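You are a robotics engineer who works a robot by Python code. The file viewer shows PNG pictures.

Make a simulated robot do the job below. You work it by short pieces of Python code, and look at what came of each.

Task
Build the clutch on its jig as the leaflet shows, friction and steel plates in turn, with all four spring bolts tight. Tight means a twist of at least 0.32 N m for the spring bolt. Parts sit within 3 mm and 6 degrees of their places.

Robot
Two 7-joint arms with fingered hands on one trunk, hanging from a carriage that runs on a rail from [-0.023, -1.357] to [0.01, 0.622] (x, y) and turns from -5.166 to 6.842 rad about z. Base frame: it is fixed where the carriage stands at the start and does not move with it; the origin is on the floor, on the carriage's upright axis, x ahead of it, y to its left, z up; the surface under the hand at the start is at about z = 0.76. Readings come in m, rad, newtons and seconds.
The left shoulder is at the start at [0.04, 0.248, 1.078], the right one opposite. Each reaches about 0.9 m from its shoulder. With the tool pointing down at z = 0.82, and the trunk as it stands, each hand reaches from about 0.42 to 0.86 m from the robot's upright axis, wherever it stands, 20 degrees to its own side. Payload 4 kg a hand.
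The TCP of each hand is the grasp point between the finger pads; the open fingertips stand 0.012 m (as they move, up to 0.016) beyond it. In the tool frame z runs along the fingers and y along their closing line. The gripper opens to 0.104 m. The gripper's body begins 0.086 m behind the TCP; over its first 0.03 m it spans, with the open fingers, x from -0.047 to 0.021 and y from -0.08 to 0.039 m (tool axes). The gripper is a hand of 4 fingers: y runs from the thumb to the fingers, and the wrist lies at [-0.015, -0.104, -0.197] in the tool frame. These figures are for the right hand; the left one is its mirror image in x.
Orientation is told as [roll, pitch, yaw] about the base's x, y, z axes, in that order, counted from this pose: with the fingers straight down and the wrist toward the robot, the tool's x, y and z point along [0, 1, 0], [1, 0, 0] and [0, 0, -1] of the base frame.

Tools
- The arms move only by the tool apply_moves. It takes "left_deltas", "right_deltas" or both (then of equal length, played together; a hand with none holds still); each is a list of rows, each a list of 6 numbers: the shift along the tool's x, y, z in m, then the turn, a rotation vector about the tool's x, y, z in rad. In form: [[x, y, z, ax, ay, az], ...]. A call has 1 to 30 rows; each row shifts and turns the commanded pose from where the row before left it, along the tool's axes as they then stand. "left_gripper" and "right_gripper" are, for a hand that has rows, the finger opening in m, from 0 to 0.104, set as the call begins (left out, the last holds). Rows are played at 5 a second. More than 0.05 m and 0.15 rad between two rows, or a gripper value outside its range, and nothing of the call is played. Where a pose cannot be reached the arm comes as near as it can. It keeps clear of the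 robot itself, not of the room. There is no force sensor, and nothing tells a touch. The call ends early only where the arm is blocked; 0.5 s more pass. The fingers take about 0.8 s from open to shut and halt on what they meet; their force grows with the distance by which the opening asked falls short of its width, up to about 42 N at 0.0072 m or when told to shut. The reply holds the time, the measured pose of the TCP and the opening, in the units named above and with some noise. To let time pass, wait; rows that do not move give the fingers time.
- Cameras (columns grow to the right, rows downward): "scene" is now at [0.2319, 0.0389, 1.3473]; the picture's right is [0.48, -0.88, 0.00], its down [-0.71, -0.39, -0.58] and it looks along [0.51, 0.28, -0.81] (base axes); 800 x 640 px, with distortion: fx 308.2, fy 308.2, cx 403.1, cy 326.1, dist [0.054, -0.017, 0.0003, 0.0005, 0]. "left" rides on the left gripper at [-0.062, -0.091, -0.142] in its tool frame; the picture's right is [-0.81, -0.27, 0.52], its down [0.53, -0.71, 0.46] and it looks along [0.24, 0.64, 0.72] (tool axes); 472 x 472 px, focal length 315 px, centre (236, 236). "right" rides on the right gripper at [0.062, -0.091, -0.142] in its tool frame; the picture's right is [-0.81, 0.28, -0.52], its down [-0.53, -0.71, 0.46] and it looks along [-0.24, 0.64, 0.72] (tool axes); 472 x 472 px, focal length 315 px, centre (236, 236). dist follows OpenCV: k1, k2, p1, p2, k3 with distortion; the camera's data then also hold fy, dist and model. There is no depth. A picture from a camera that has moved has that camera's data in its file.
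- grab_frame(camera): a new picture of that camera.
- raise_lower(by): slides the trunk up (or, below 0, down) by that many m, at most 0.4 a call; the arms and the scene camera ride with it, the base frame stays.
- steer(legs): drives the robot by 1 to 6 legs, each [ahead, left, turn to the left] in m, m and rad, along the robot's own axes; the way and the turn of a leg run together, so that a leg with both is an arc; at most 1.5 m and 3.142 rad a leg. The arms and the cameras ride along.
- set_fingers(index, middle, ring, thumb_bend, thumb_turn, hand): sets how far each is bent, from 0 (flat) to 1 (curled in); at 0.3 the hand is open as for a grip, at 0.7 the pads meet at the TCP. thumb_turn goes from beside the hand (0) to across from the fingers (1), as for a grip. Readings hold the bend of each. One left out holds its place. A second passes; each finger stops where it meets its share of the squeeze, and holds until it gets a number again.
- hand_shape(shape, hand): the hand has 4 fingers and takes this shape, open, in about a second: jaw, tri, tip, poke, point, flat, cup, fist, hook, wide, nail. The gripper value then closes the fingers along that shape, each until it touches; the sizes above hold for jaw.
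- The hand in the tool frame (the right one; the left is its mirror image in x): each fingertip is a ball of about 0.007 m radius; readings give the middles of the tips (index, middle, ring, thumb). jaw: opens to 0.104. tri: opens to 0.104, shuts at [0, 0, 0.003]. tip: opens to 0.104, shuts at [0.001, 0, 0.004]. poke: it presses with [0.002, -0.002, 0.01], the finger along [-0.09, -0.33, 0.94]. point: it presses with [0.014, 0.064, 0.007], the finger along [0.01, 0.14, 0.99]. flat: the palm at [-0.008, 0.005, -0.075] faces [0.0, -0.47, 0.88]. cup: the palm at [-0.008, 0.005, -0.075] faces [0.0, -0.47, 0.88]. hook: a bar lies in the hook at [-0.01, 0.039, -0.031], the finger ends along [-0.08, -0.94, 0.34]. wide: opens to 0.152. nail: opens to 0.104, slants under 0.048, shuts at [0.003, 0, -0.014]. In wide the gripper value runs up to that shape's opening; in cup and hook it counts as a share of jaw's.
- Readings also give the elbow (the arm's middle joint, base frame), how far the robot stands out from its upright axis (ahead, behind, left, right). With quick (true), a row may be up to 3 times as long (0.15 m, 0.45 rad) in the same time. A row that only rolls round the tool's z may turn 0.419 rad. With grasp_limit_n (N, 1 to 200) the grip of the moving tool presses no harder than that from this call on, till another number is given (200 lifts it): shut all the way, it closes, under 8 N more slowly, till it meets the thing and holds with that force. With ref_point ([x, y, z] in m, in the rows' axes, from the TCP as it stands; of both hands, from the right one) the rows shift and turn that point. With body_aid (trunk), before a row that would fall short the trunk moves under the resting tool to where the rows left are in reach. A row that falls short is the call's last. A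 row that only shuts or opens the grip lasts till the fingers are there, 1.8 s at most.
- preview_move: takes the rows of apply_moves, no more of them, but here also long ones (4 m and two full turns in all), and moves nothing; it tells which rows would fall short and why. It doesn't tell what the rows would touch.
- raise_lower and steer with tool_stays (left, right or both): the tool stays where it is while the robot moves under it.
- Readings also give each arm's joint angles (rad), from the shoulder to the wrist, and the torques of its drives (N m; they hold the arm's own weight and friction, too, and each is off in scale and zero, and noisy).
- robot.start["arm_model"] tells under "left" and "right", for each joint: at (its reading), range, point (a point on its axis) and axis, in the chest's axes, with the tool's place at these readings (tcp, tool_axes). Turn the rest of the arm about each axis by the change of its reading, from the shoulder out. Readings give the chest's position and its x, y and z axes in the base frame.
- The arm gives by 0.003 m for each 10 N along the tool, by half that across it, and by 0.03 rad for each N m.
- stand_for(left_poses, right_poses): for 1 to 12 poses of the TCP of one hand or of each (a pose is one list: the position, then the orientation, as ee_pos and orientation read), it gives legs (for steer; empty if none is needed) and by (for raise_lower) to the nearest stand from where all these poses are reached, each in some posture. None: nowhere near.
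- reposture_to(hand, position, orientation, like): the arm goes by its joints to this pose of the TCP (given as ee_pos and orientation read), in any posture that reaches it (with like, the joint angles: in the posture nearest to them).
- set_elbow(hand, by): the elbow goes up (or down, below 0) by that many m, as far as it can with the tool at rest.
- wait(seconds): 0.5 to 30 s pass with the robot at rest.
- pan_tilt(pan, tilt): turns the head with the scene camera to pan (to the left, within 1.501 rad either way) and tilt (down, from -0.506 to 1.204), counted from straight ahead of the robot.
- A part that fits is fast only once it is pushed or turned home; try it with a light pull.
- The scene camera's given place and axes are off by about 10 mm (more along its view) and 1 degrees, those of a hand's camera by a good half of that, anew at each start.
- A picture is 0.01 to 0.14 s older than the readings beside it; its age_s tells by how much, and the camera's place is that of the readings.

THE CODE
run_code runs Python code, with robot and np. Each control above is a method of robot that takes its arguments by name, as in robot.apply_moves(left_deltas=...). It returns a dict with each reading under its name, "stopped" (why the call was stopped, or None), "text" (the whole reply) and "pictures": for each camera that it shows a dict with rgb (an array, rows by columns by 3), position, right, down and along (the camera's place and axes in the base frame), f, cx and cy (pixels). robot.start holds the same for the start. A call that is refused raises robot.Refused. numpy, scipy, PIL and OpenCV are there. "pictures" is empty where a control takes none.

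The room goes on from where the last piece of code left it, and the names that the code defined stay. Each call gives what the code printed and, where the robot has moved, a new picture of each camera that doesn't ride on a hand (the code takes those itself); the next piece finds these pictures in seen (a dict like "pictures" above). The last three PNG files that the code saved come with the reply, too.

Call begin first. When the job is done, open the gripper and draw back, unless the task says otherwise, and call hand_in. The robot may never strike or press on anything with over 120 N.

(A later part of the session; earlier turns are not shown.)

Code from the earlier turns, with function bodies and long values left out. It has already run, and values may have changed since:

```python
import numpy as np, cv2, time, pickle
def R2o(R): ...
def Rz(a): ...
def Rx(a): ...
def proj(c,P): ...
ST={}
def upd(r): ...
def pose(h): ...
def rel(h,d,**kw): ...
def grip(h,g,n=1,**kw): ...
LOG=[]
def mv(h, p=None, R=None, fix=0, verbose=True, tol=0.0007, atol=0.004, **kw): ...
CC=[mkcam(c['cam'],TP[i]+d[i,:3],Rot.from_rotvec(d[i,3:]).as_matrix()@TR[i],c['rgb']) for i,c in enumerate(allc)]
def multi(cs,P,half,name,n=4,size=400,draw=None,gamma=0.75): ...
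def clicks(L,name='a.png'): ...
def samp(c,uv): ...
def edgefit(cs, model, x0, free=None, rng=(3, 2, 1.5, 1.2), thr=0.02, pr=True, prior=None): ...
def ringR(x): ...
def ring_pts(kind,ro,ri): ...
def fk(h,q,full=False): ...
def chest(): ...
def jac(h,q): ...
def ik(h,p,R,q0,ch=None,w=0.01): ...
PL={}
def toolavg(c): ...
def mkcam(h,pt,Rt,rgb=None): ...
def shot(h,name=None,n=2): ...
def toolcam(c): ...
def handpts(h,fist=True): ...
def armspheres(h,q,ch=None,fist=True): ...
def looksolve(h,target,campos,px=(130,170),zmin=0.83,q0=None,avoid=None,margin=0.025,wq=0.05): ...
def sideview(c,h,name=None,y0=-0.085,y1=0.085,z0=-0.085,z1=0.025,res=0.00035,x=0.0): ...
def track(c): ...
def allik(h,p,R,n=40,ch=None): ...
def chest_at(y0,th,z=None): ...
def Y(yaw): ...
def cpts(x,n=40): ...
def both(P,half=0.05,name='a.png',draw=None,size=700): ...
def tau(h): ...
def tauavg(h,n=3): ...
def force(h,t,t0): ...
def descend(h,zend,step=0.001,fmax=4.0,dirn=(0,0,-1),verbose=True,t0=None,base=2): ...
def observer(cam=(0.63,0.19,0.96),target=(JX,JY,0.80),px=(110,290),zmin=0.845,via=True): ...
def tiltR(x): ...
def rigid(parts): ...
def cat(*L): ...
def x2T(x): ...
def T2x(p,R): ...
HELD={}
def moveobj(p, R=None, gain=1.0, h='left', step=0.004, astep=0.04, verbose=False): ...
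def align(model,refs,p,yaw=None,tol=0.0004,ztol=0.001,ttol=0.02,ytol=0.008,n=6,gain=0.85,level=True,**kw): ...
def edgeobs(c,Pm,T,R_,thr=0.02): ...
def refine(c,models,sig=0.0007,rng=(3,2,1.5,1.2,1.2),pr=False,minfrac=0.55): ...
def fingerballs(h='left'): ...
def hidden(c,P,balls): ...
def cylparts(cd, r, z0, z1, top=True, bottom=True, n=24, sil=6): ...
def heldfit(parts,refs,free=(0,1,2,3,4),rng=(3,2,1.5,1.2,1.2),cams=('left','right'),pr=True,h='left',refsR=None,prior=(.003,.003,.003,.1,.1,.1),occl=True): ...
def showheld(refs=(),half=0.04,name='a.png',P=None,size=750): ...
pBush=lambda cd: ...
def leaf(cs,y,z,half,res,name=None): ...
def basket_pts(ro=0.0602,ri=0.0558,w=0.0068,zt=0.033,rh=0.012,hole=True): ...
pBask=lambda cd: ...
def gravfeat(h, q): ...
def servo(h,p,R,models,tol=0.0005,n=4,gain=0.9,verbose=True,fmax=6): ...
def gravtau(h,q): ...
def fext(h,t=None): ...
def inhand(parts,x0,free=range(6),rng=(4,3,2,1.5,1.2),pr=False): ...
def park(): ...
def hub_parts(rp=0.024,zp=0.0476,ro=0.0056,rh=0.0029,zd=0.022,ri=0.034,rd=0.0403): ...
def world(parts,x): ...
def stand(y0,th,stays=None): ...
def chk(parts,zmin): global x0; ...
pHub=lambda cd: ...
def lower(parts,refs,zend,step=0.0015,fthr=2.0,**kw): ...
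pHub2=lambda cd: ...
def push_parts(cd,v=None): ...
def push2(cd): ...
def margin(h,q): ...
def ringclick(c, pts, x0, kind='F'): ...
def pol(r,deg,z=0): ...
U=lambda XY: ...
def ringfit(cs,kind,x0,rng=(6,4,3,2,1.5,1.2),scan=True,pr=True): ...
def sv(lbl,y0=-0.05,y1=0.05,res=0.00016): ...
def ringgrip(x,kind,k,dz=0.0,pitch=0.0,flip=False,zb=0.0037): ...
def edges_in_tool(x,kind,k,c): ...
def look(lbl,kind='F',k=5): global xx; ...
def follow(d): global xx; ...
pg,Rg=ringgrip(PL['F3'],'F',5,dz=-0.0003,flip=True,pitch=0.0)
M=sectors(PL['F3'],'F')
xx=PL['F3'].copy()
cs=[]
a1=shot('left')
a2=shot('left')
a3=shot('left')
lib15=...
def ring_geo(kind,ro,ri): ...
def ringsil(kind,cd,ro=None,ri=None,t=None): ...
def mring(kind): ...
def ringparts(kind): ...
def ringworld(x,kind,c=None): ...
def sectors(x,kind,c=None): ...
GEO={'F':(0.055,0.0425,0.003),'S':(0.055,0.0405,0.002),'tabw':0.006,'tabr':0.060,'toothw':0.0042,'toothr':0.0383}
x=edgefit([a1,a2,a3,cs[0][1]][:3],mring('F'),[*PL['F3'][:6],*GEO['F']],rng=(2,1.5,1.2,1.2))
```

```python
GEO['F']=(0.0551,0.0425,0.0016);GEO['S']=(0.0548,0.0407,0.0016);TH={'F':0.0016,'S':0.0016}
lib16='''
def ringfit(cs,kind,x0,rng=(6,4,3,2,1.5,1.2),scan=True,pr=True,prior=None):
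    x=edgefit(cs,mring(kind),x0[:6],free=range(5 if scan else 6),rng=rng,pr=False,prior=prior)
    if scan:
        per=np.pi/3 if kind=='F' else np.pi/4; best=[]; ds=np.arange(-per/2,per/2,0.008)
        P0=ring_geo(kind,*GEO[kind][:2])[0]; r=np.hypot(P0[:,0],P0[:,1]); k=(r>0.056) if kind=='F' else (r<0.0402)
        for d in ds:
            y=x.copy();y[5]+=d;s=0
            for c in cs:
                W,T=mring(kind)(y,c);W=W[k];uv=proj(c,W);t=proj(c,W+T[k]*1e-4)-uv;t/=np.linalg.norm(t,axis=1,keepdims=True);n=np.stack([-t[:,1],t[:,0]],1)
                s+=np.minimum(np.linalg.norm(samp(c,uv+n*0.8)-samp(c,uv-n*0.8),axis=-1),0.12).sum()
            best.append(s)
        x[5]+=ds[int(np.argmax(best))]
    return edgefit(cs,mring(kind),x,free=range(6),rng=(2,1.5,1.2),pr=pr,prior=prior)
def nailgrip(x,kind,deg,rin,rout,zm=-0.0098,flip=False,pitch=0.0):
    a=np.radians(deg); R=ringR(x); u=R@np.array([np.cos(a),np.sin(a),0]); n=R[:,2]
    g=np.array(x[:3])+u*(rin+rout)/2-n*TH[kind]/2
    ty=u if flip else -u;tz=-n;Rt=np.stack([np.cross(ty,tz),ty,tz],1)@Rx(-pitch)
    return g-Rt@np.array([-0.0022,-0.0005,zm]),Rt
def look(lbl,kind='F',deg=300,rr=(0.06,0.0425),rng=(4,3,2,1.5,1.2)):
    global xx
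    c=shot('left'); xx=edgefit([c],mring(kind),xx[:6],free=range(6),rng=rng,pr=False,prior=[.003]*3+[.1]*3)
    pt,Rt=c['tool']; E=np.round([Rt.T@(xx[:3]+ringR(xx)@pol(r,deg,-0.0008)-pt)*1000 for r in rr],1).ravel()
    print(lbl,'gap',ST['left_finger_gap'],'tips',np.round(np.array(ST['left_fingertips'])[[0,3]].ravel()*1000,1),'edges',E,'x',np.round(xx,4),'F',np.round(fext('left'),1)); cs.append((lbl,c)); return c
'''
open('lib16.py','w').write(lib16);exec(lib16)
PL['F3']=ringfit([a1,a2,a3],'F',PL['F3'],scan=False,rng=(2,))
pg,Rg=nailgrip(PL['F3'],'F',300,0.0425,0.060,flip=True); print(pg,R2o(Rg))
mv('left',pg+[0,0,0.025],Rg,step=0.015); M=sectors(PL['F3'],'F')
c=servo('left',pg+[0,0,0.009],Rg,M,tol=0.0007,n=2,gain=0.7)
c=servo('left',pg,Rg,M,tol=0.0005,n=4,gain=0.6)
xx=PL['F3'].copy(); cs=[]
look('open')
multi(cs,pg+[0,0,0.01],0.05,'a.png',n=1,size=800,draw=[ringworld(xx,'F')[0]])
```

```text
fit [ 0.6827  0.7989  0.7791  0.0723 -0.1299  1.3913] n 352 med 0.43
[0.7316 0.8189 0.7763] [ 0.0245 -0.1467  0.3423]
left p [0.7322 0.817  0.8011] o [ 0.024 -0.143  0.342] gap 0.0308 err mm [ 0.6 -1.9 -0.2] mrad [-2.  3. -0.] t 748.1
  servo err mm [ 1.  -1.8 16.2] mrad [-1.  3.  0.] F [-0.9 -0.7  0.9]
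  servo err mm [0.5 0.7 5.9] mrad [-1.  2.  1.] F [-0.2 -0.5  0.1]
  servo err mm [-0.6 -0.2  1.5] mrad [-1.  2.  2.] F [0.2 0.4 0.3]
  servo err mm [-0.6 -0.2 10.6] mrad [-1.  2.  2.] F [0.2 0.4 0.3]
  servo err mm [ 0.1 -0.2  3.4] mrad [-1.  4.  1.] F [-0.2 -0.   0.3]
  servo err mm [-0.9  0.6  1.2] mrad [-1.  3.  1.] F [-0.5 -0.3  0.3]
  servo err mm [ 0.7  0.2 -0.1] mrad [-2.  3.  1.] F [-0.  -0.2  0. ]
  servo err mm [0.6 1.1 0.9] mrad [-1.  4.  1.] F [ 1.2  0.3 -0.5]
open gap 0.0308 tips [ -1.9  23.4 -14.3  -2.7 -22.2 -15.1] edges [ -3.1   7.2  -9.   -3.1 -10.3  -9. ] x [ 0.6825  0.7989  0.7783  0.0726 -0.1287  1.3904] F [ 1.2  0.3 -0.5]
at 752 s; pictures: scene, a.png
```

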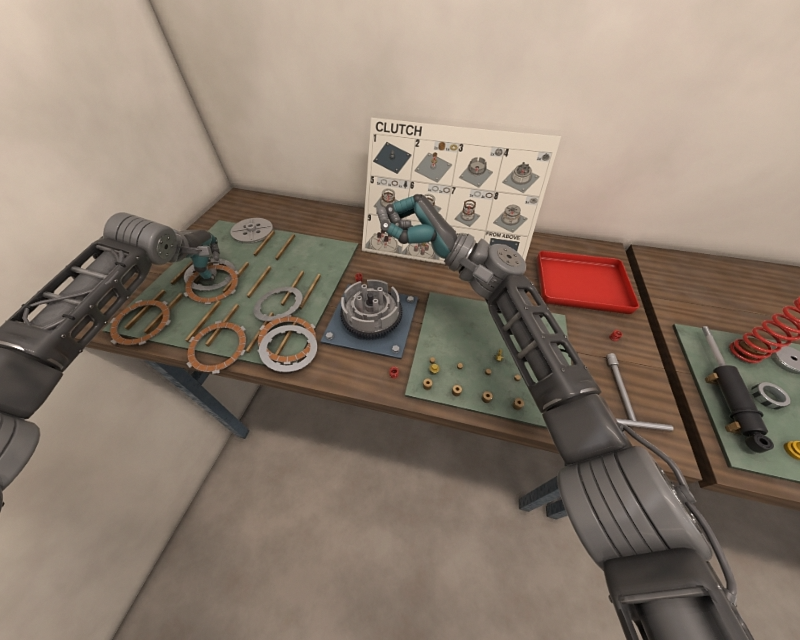

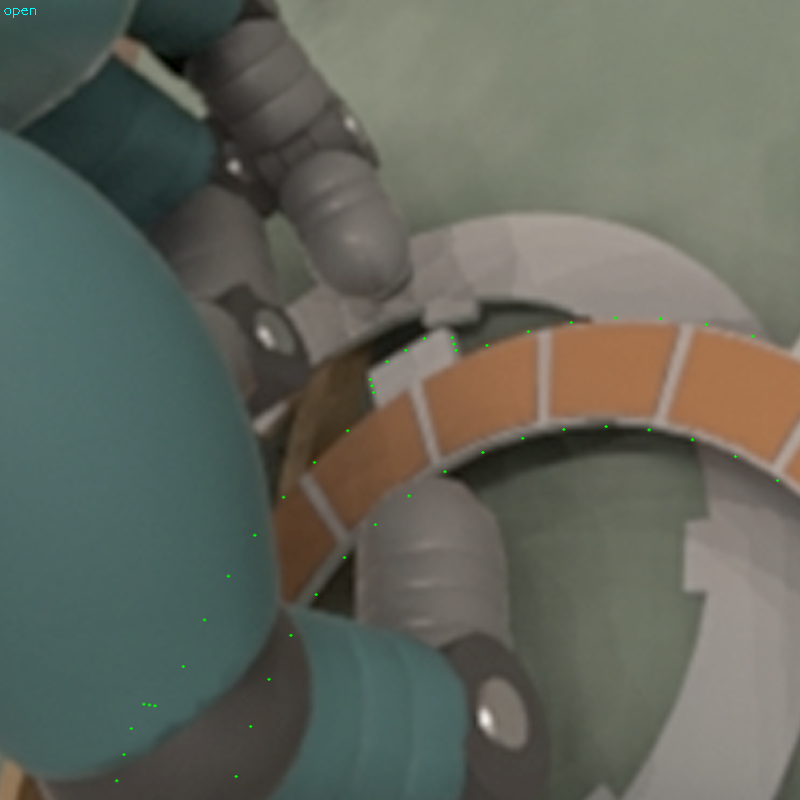

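```python
rel('left',[0,0,-0.001],verbose=False); cs=[]; look('open')
for g in (0.020,0.015,0.011):
    grip('left',g,n=2,verbose=False,grasp_limit_n=5); look(str(g))
multi(cs,pg+[0,0,0.01],0.04,'a.png',n=2,size=700)
```

```text
open gap 0.0308 tips [ -1.9  23.4 -14.3  -2.7 -22.2 -15.1] edges [ -3.5   7.3  -9.6  -3.5 -10.2  -9.6] x [ 0.6821  0.799   0.7784  0.0697 -0.1231  1.3894] F [-0.5 -0.1  0.9]
0.02 gap 0.0206 tips [ -3.1  17.4 -14.1  -1.3 -18.2 -15.5] edges [ -3.2   7.3 -10.   -3.2 -10.2  -9.9] x [ 0.682   0.799   0.7784  0.0735 -0.1287  1.3907] F [ 0.4  0.2 -0.2]
0.015 gap 0.0151 tips [ -2.7  14.9 -13.8  -1.9 -16.2 -15.4] edges [-3.1  8.  -8.4 -3.1 -9.5 -8.8] x [ 0.6827  0.7992  0.7785  0.0614 -0.1049  1.3938] F [ 0.4  0.1 -0. ]
0.011 gap 0.0128 tips [ -3.   12.7 -13.6  -2.9 -14.1 -15.2] edges [-3.1  8.5 -7.7 -3.1 -9.  -8.4] x [ 0.6831  0.7994  0.7786  0.0555 -0.0941  1.3916] F [ 0.1  0.  -0. ]
at 756 s; pictures: scene, a.png
```

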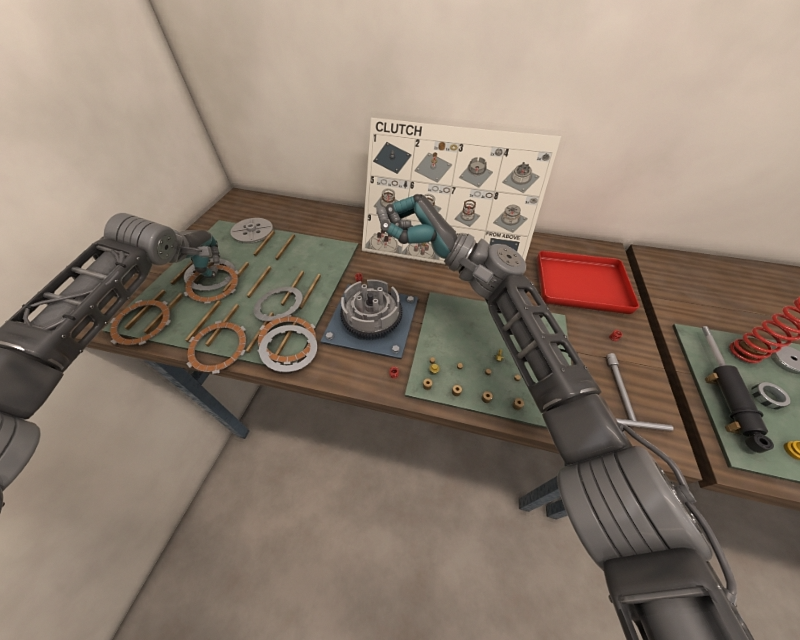

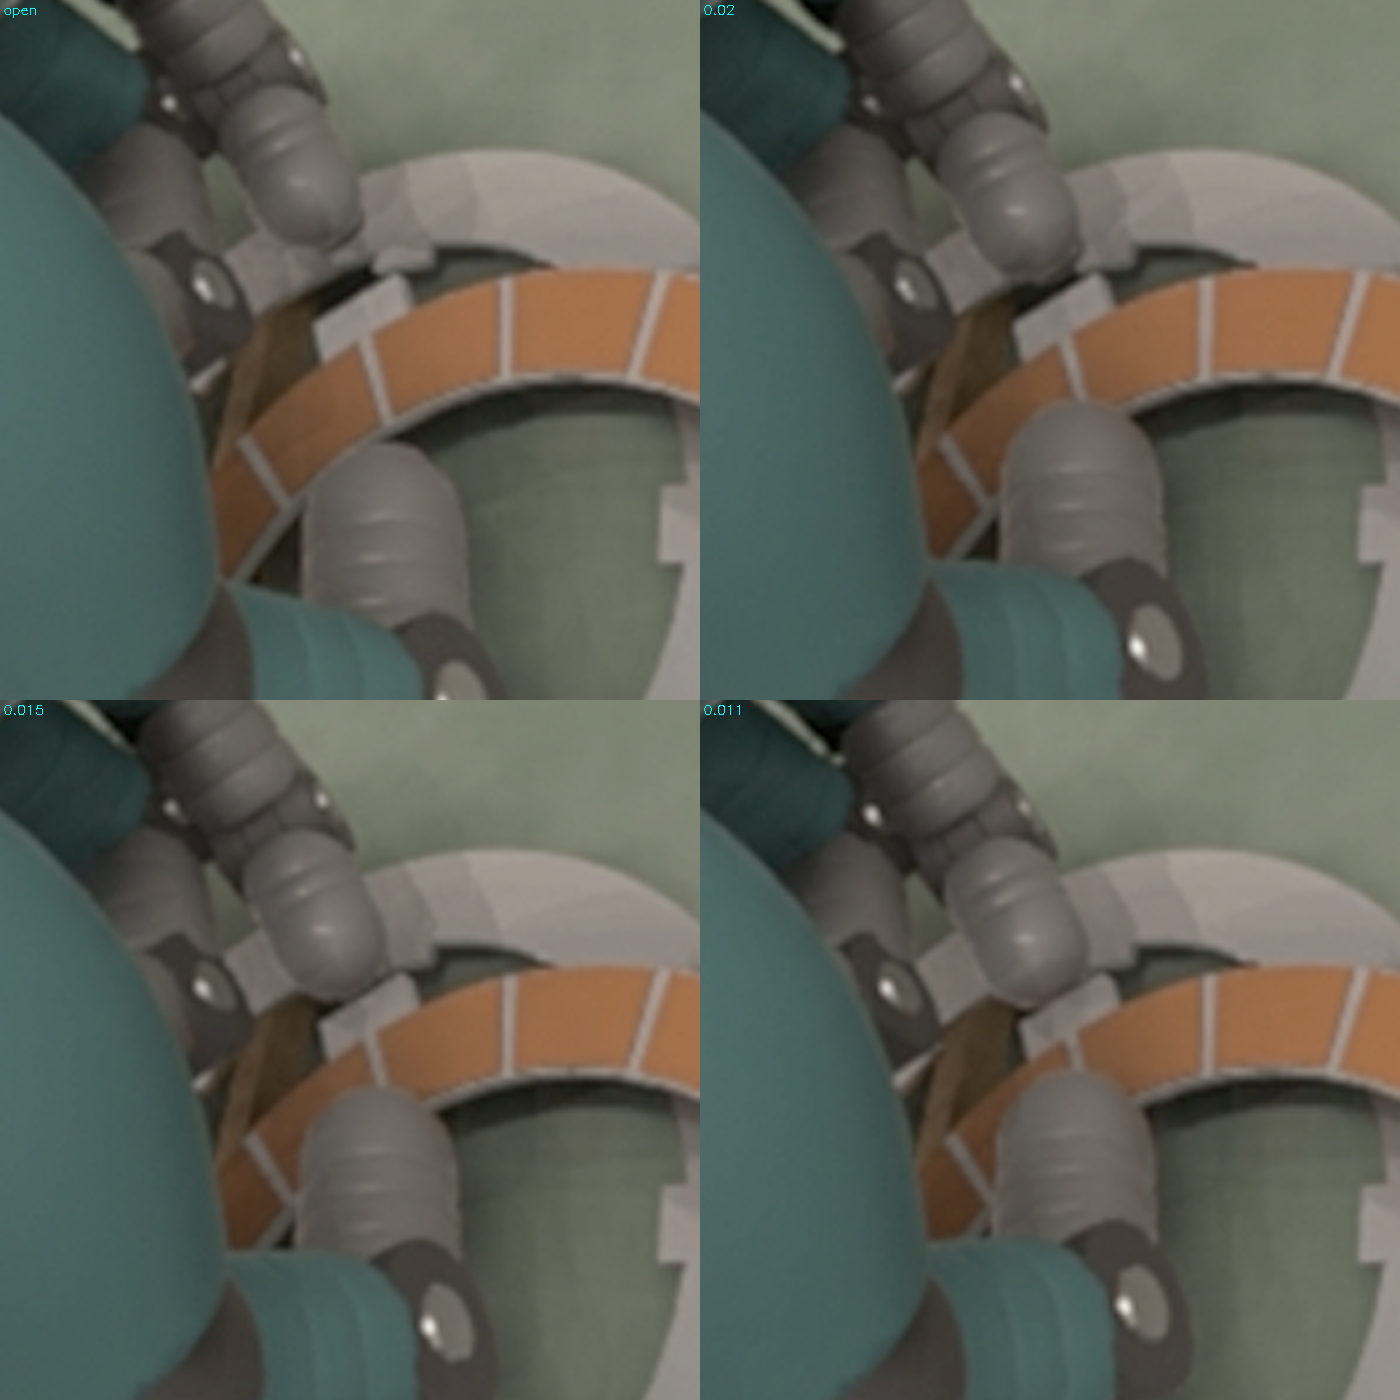

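```python
cs=[]
grip('left',0.007,n=2,verbose=False,grasp_limit_n=7); look('7/7')
grip('left',0.003,n=2,verbose=False,grasp_limit_n=12); look('3/12')
multi(cs,pg+[0,0,0.01],0.04,'a.png',n=2,size=700)
```

```text
7/7 gap 0.0119 tips [ -3.3  12.7 -12.4  -2.9 -14.1 -15.2] edges [-3.5  8.4 -7.6 -3.2 -9.1 -8.2] x [ 0.6828  0.8     0.7786  0.0535 -0.092   1.3765] F [ 0.7 -0.  -0.1]
3/12 gap 0.0119 tips [ -3.3  12.7 -12.4  -2.9 -14.1 -15.2] edges [-3.2  8.5 -7.5 -3.  -9.  -8.2] x [ 0.683   0.7999  0.7787  0.0539 -0.0915  1.3825] F [ 0.5  0.1 -0.1]
at 757 s; pictures: scene, a.png
```

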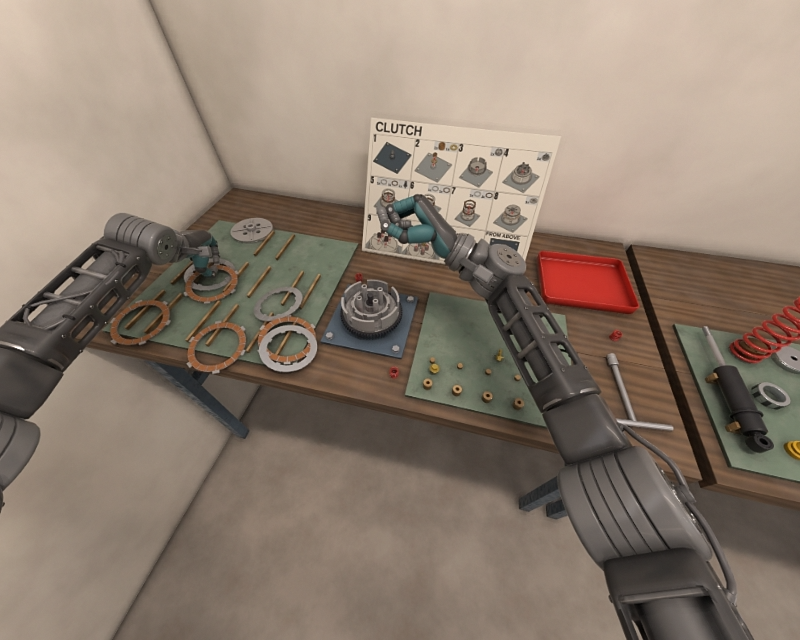

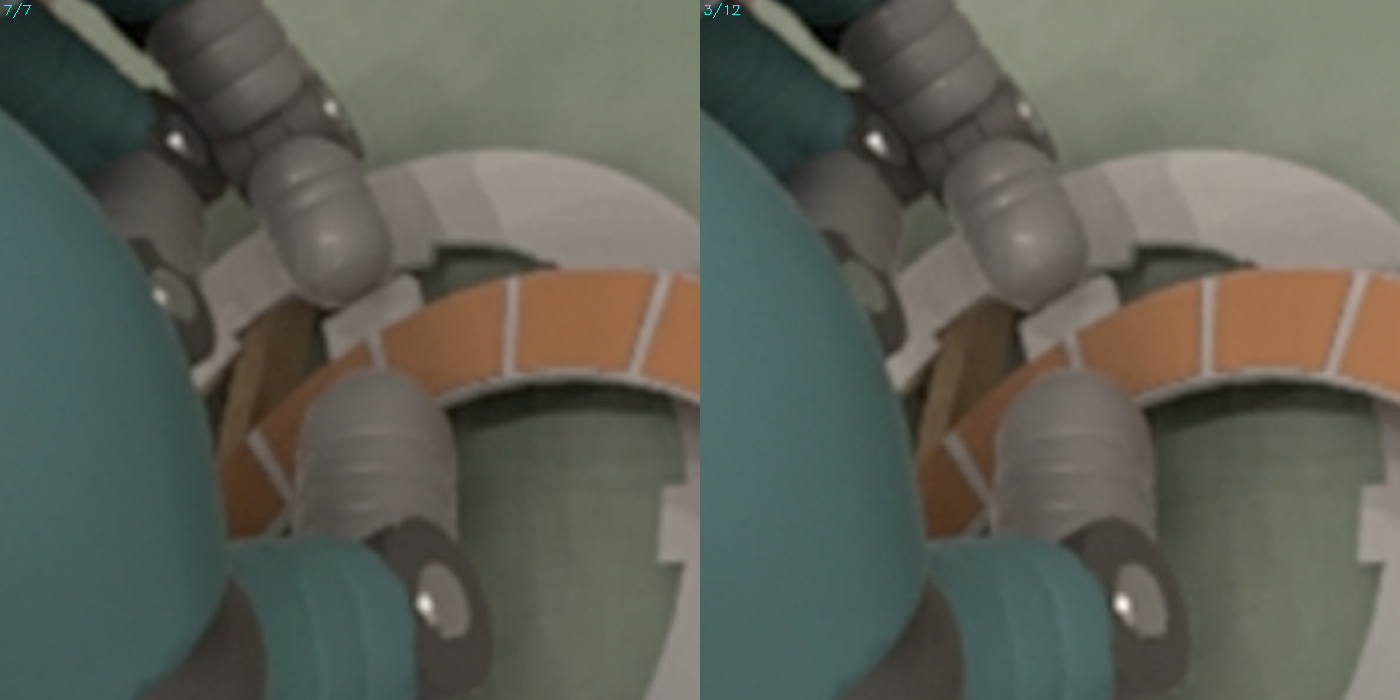

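```python
cs=[]
def follow(d,f=0.8):
    global xx
    rel('left',d,verbose=False,step=0.004); xx[:3]+=np.array(d)*f
for i in range(4):
    follow([0,0,0.003]); look('up%d'%i)
multi(cs,pg+[-0.02,-0.01,0.01],0.07,'a.png',n=2,size=700,draw=[ringworld(xx,'F')[0]])
```

```text
up0 gap 0.0118 tips [ -3.1  13.3 -14.2  -2.9 -14.1 -15.2] edges [-3.1  8.  -8.2 -3.2 -9.5 -8.5] x [ 0.6833  0.7985  0.7807  0.0999 -0.1027  1.4019] F [ 1.1 -0.  -1.1]
up1 gap 0.0118 tips [ -3.1  13.3 -14.2  -2.9 -14.1 -15.2] edges [-3.   8.1 -8.1 -3.2 -9.4 -7.8] x [ 0.6832  0.7984  0.7824  0.0945 -0.1381  1.401 ] F [ 1.1  0.3 -0.5]
up2 gap 0.0118 tips [ -3.1  13.3 -14.2  -2.9 -14.1 -15.2] edges [-3.1  8.1 -8.4 -3.2 -9.4 -7.9] x [ 0.6838  0.7993  0.7859  0.1025 -0.1429  1.3999] F [ 0.1  0.1 -0.2]
up3 gap 0.0118 tips [ -3.1  13.3 -14.2  -2.9 -14.1 -15.2] edges [-3.   8.  -8.3 -3.1 -9.5 -7.9] x [ 0.6842  0.7988  0.7893  0.1013 -0.1426  1.4006] F [ 1.3  0.4 -0.9]
at 759 s; pictures: scene, a.png
```

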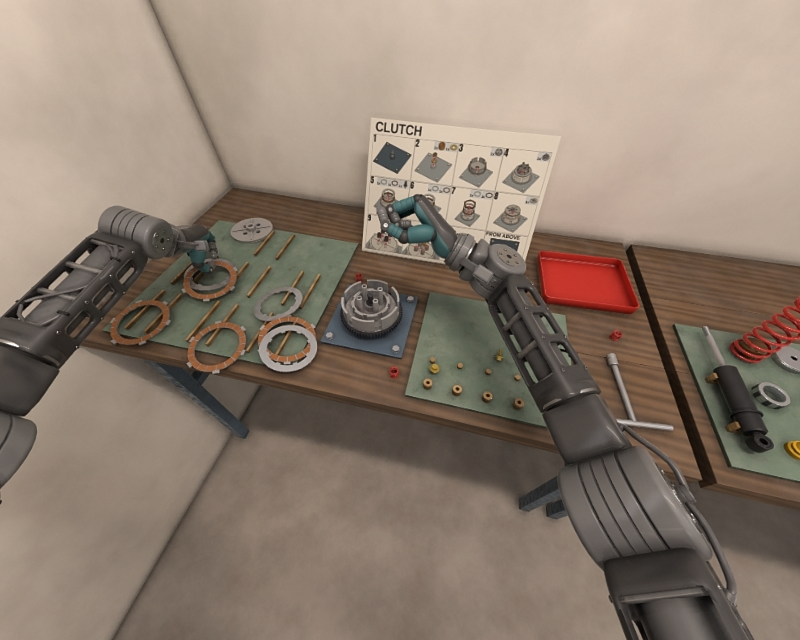

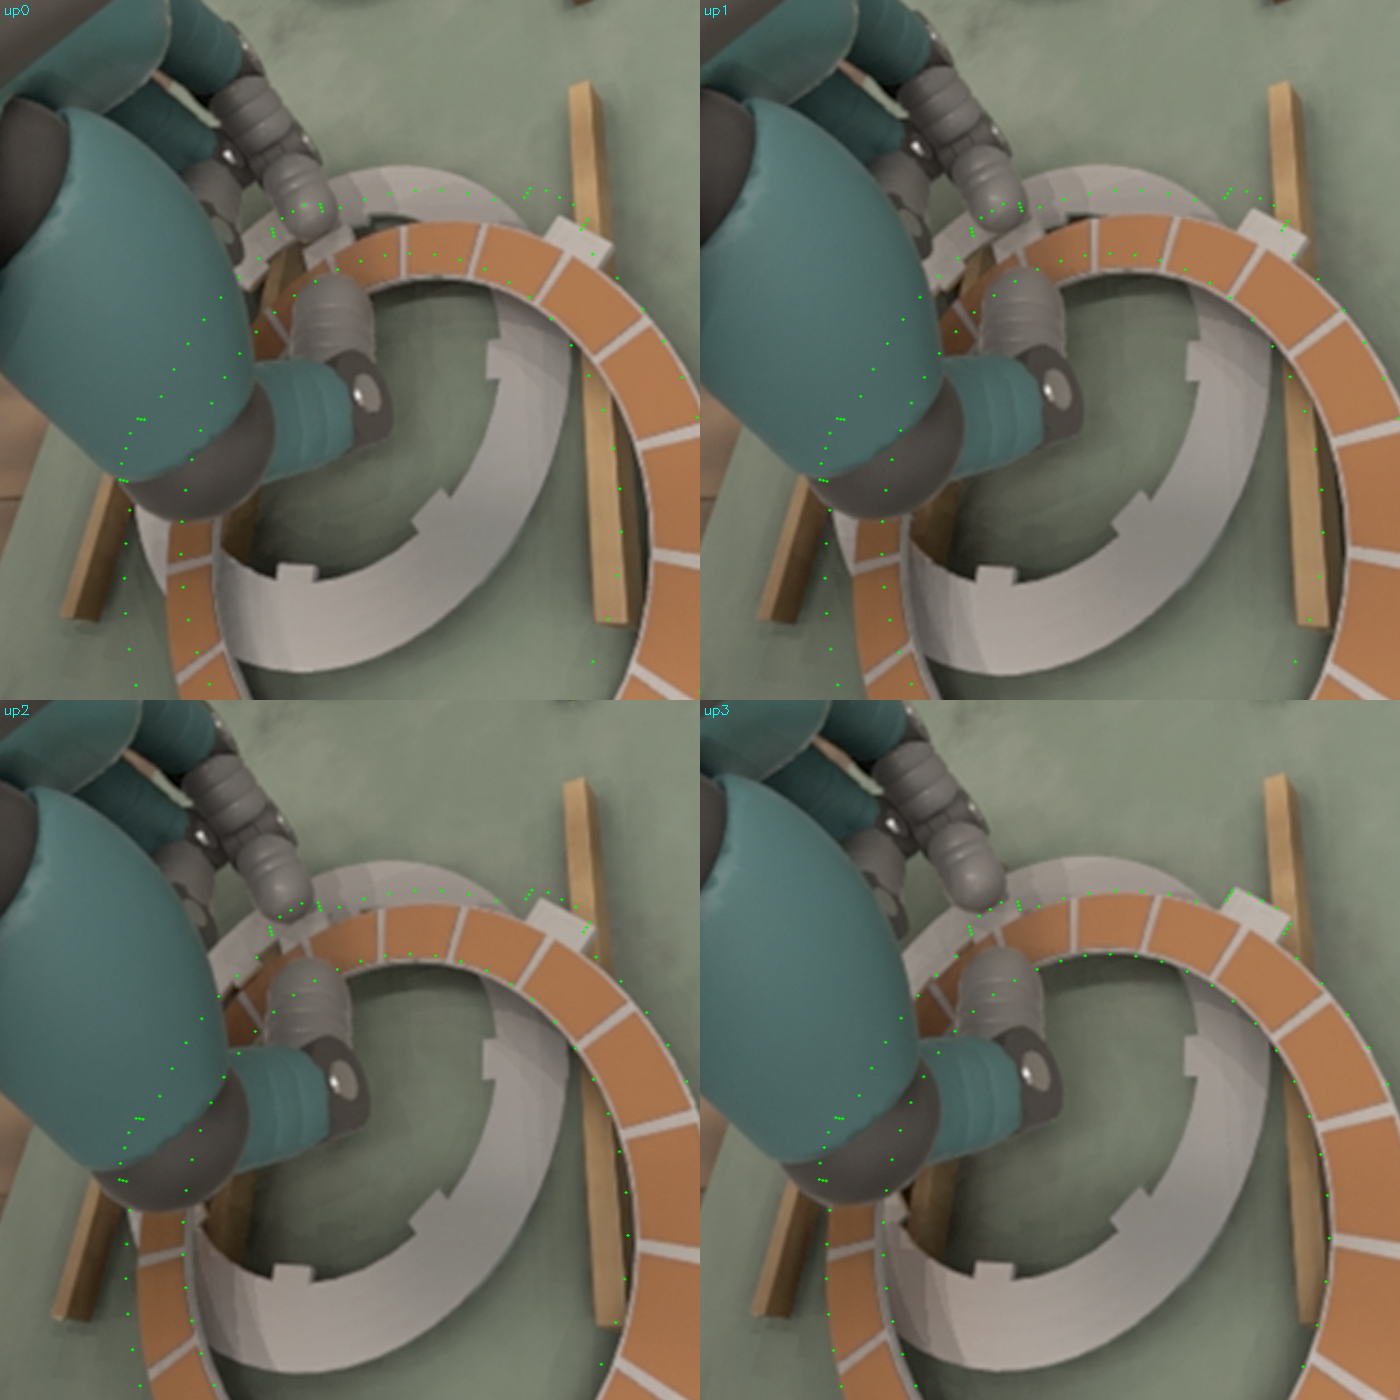

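```python
cs=[]
upd(robot.wait(seconds=5)); look('5s')
c=cs[-1][1]; pt,Rt=c['tool']; HELD['T']=(Rt.T@(xx[:3]-pt),Rt.T@ringR(xx)); pF=ringparts('F'); pS=ringparts('S')
rel('left',[0,0,0.02],step=0.005,verbose=False)
x=heldfit(pF,(),free=range(6),cams=('left',))
moveobj([0.722,0.731,0.805],Rz(x[5]),step=0.008)
x=heldfit(pF,(),free=range(6),cams=('left',))
c=HELD['cs'][0]
multi([('now',c),('a3',a3),('16',CC[16]),('23',CC[23])],[0.72,0.735,0.775],0.07,'a.png',n=2,size=700)
```

```text
5s gap 0.0118 tips [ -4.9  12.9 -12.6  -2.9 -14.1 -15.2] edges [-3.6  8.8 -6.8 -3.  -8.7 -7.1] x [ 0.6843  0.8009  0.7901  0.08   -0.1108  1.3559] F [ 0.  -0.   0.2]
  obj [ 0.6816  0.8     0.8105  0.0917 -0.0858  1.3605] in hand [ -1.5 -51.4 -10.1] [None]
  obj [ 0.7229  0.7302  0.8064  0.0003 -0.0057  1.3593] in hand [ -1.5 -51.4 -10.4] [None]
at 768 s; pictures: scene, a.png
```

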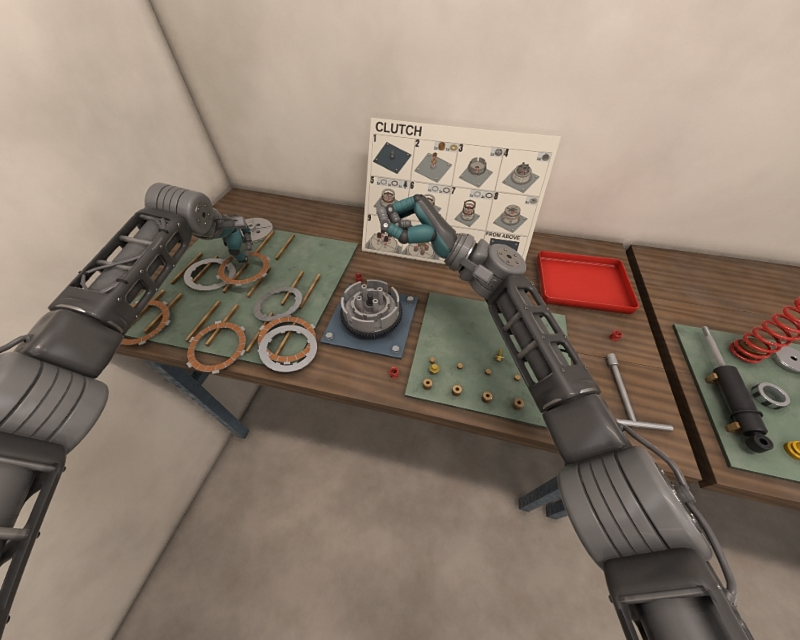

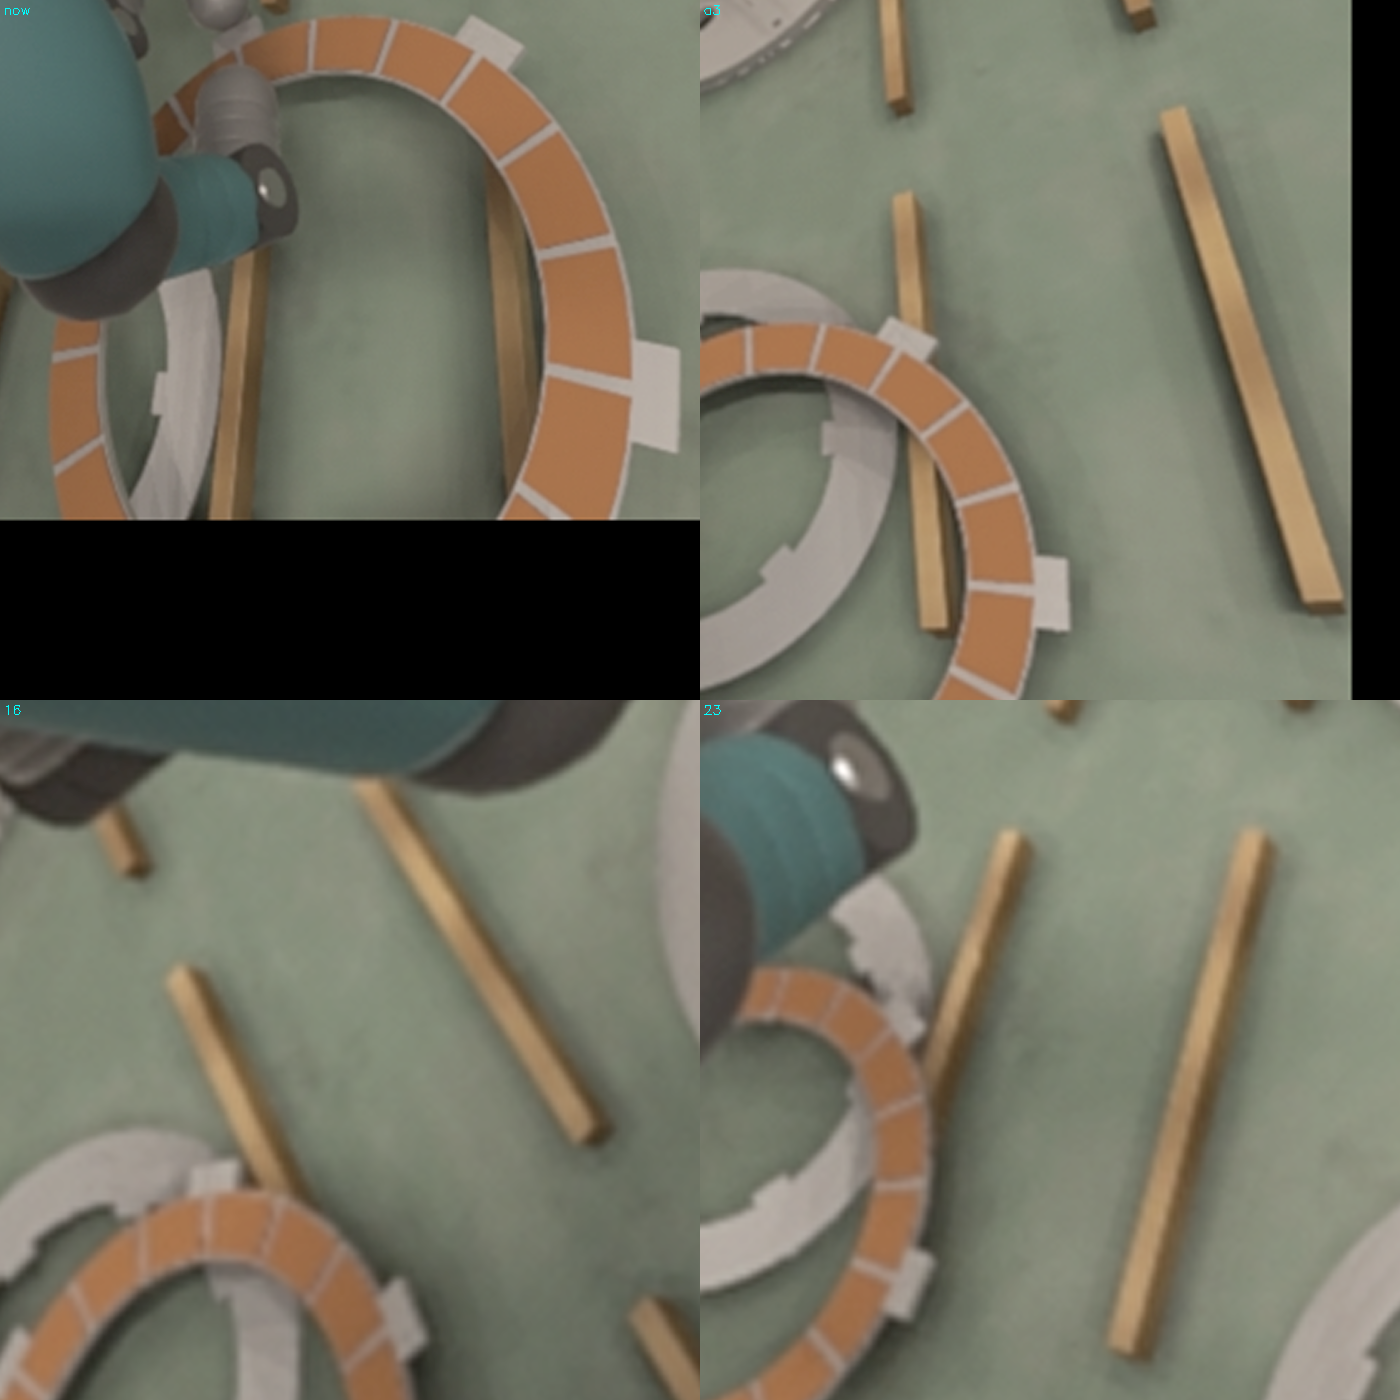

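```python
P=clicks([(1321,600),(585,1138),(1127,1347)]); P2=clicks([(1173,108),(1252,830)])
zt=(P[2]+P2[2])/2
x=align(pF,(),[0.721,0.731,zt+0.009],tol=0.002,ztol=0.002,n=2,cams=('left',),free=range(6),ttol=0.03)
x=align(pF,(),[0.721,0.731,zt+0.0045],tol=0.002,ztol=0.001,n=2,cams=('left',),free=range(6),ttol=0.03)
print(fext('left'))
grip('left',0.026,n=2,verbose=False)
rel('left',[0,0,0.02],step=0.006); a1=shot('left')
mv('left',[0.66,0.74,0.83],Y(-0.2)); a2=shot('left')
x[2]=zt+0.002
PL['F3']=ringfit([a1,a2],'F',x)
multi([('1',a1),('2',a2)],PL['F3'][:3],0.08,'a.png',n=2,size=750,draw=[ringworld(PL['F3'],'F')[0]])
```

```text
[0.6677 0.7042 0.7726] res 1.1
[0.7696 0.7012 0.7767] res 0.5
  obj [ 0.7229  0.7302  0.8065 -0.0004 -0.0048  1.3595] in hand [ -1.5 -51.4 -10.4] [None]
  obj [ 0.7213  0.7327  0.7805 -0.0049 -0.0141  1.3554] in hand [ -1.  -49.8  -8.2] [None]
  obj [ 0.7224  0.7322  0.7818 -0.0096 -0.0197  1.3588] in hand [ -0.8 -48.8  -5.8] [None]
  obj [ 0.7229  0.732   0.7826 -0.0338  0.0081  1.3499] in hand [ -1.2 -48.4  -6.6] [None]
  obj [ 0.722   0.7322  0.7774 -0.0045  0.0128  1.3489] in hand [ -0.7 -47.5  -6.5] [None]
  obj [0.7224 0.7308 0.7795 0.0167 0.0258 1.3532] in hand [ -1.1 -47.   -5.8] [None]
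[ 0.1128 -0.2154  0.5984]
left p [0.7665 0.748  0.7972] o [-0.012 -0.054  0.348] gap 0.0261 err mm [0.1 0.1 0.9] mrad [-3. -1. -1.] t 773.8
left p [0.6585 0.7395 0.8283] o [ 0.009 -0.001 -0.203] gap 0.0261 err mm [-1.5 -0.5 -1.7] mrad [ 9. -3. -3.] t 775.3
fit [ 0.7173  0.7267  0.7782  0.0061 -0.0131  1.4066] n 212 med 0.5
at 775 s; pictures: scene, a.png
```

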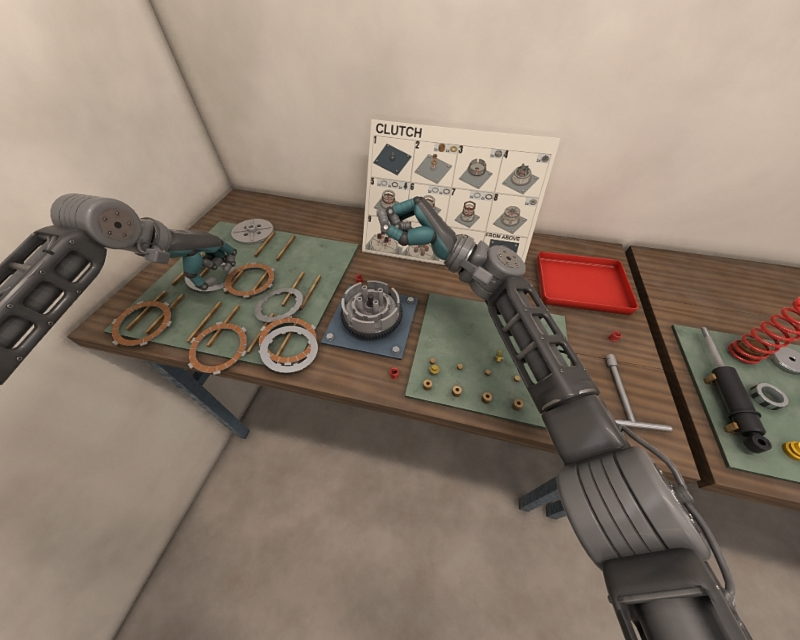

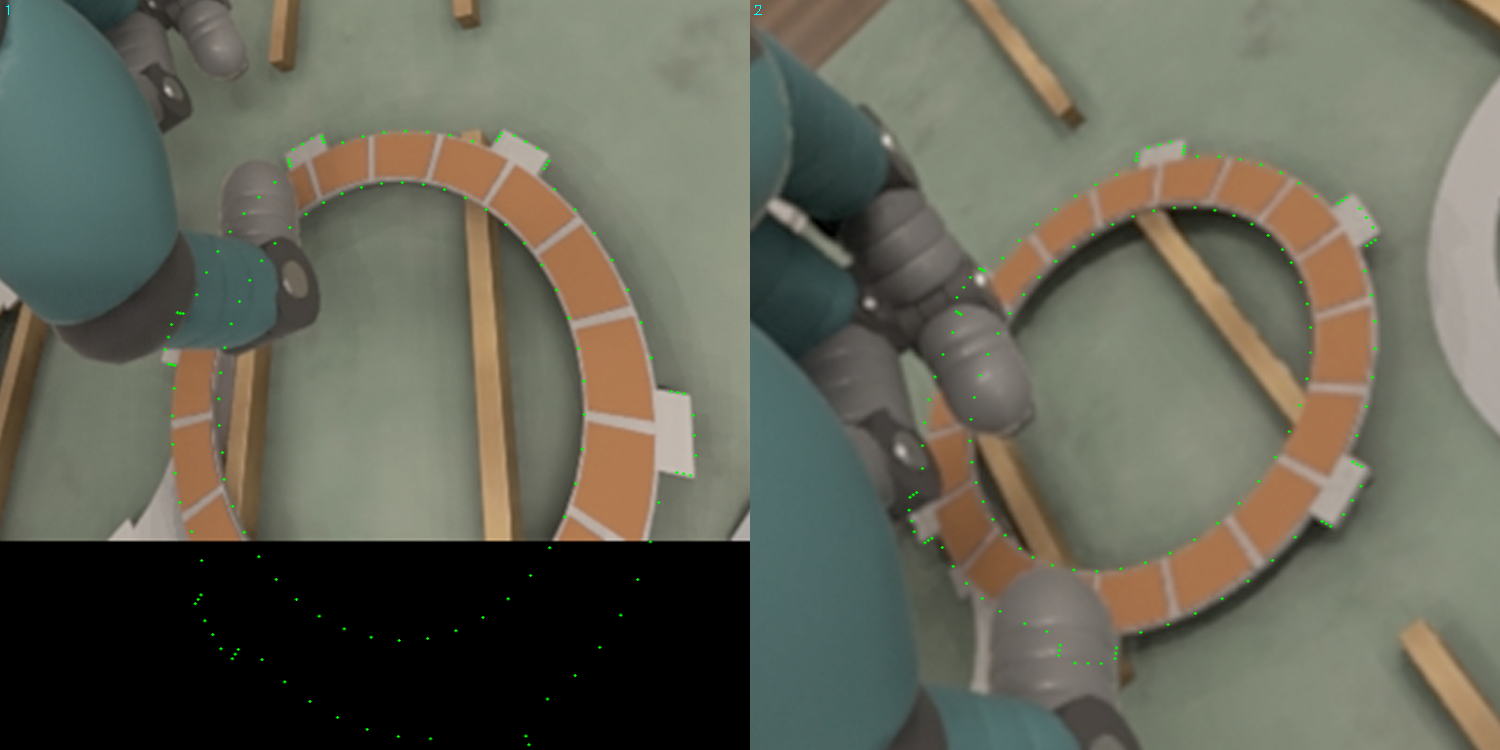

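```python
for L in LOG[-18:]:
    print(L['time_s'],L['left_ee_pos'],L['left_finger_gap'],np.round(np.array(L['left_fingertips'])[[0,3]].ravel()*1000,1),L['left_bend'])
showheld(half=0.07,size=1000)
```

```text
753.8 [0.7319, 0.8199, 0.7743] 0.0206 [ -3.1  17.4 -14.1  -1.3 -18.2 -15.5] [0.72, 0.93, 0.95, 0.5, 1.0]
754.9 [0.7319, 0.82, 0.7743] 0.0151 [ -2.7  14.9 -13.8  -1.9 -16.2 -15.4] [0.73, 0.93, 0.95, 0.5, 1.0]
755.8 [0.7319, 0.8199, 0.7743] 0.0128 [ -3.   12.7 -13.6  -2.9 -14.1 -15.2] [0.73, 0.96, 0.98, 0.5, 1.0]
756.4 [0.7319, 0.82, 0.7743] 0.0119 [ -3.3  12.7 -12.4  -2.9 -14.1 -15.2] [0.73, 1.0, 1.0, 0.5, 1.0]
757.0 [0.7319, 0.82, 0.7744] 0.0119 [ -3.3  12.7 -12.4  -2.9 -14.1 -15.2] [0.73, 1.0, 1.0, 0.5, 1.0]
757.7 [0.7313, 0.8197, 0.7788] 0.0118 [ -3.1  13.3 -14.2  -2.9 -14.1 -15.2] [0.73, 1.0, 1.0, 0.5, 1.0]
758.1 [0.7316, 0.8196, 0.7818] 0.0118 [ -3.1  13.3 -14.2  -2.9 -14.1 -15.2] [0.73, 1.0, 1.0, 0.5, 1.0]
758.9 [0.7322, 0.8203, 0.7857] 0.0118 [ -3.1  13.3 -14.2  -2.9 -14.1 -15.2] [0.73, 1.0, 1.0, 0.5, 1.0]
759.4 [0.7325, 0.8205, 0.7888] 0.0118 [ -3.1  13.3 -14.2  -2.9 -14.1 -15.2] [0.73, 1.0, 1.0, 0.5, 1.0]
765.7 [0.73, 0.8191, 0.8075] 0.0117 [ -4.9  12.9 -12.6  -2.3 -13.2 -14.4] [0.73, 1.0, 1.0, 0.5, 1.0]
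768.1 [0.7709, 0.7493, 0.7988] 0.0117 [ -4.9  12.9 -12.6  -2.3 -13.2 -14.4] [0.73, 1.0, 1.0, 0.5, 1.0]
769.8 [0.7688, 0.7503, 0.7742] 0.0113 [ -4.9  12.9 -12.6  -4.5 -14.  -15. ] [0.73, 1.0, 1.0, 0.5, 1.0]
770.3 [0.768, 0.7495, 0.7774] 0.0113 [ -4.9  12.9 -12.6  -4.5 -14.  -15. ] [0.73, 1.0, 1.0, 0.5, 1.0]
770.9 [0.7663, 0.7494, 0.7736] 0.0112 [ -4.9  12.9 -12.6  -4.5 -14.  -15. ] [0.73, 1.0, 1.0, 0.5, 1.0]
771.4 [0.7668, 0.7471, 0.7758] 0.0112 [ -4.9  12.9 -12.6  -4.5 -14.  -15. ] [0.73, 1.0, 1.0, 0.5, 1.0]
772.6 [0.7671, 0.7469, 0.7758] 0.0263 [ -1.2  20.2 -13.9  -3.  -20.8 -15. ] [0.71, 0.94, 0.96, 0.5, 1.0]
773.8 [0.7665, 0.748, 0.7972] 0.0261 [ -1.2  20.2 -13.9  -3.  -20.8 -15. ] [0.71, 0.93, 0.95, 0.5, 1.0]
775.3 [0.6585, 0.7395, 0.8283] 0.0261 [ -1.2  20.2 -13.9  -3.  -20.8 -15. ] [0.71, 0.93, 0.95, 0.5, 1.0]
at 775 s; pictures: a.png
```

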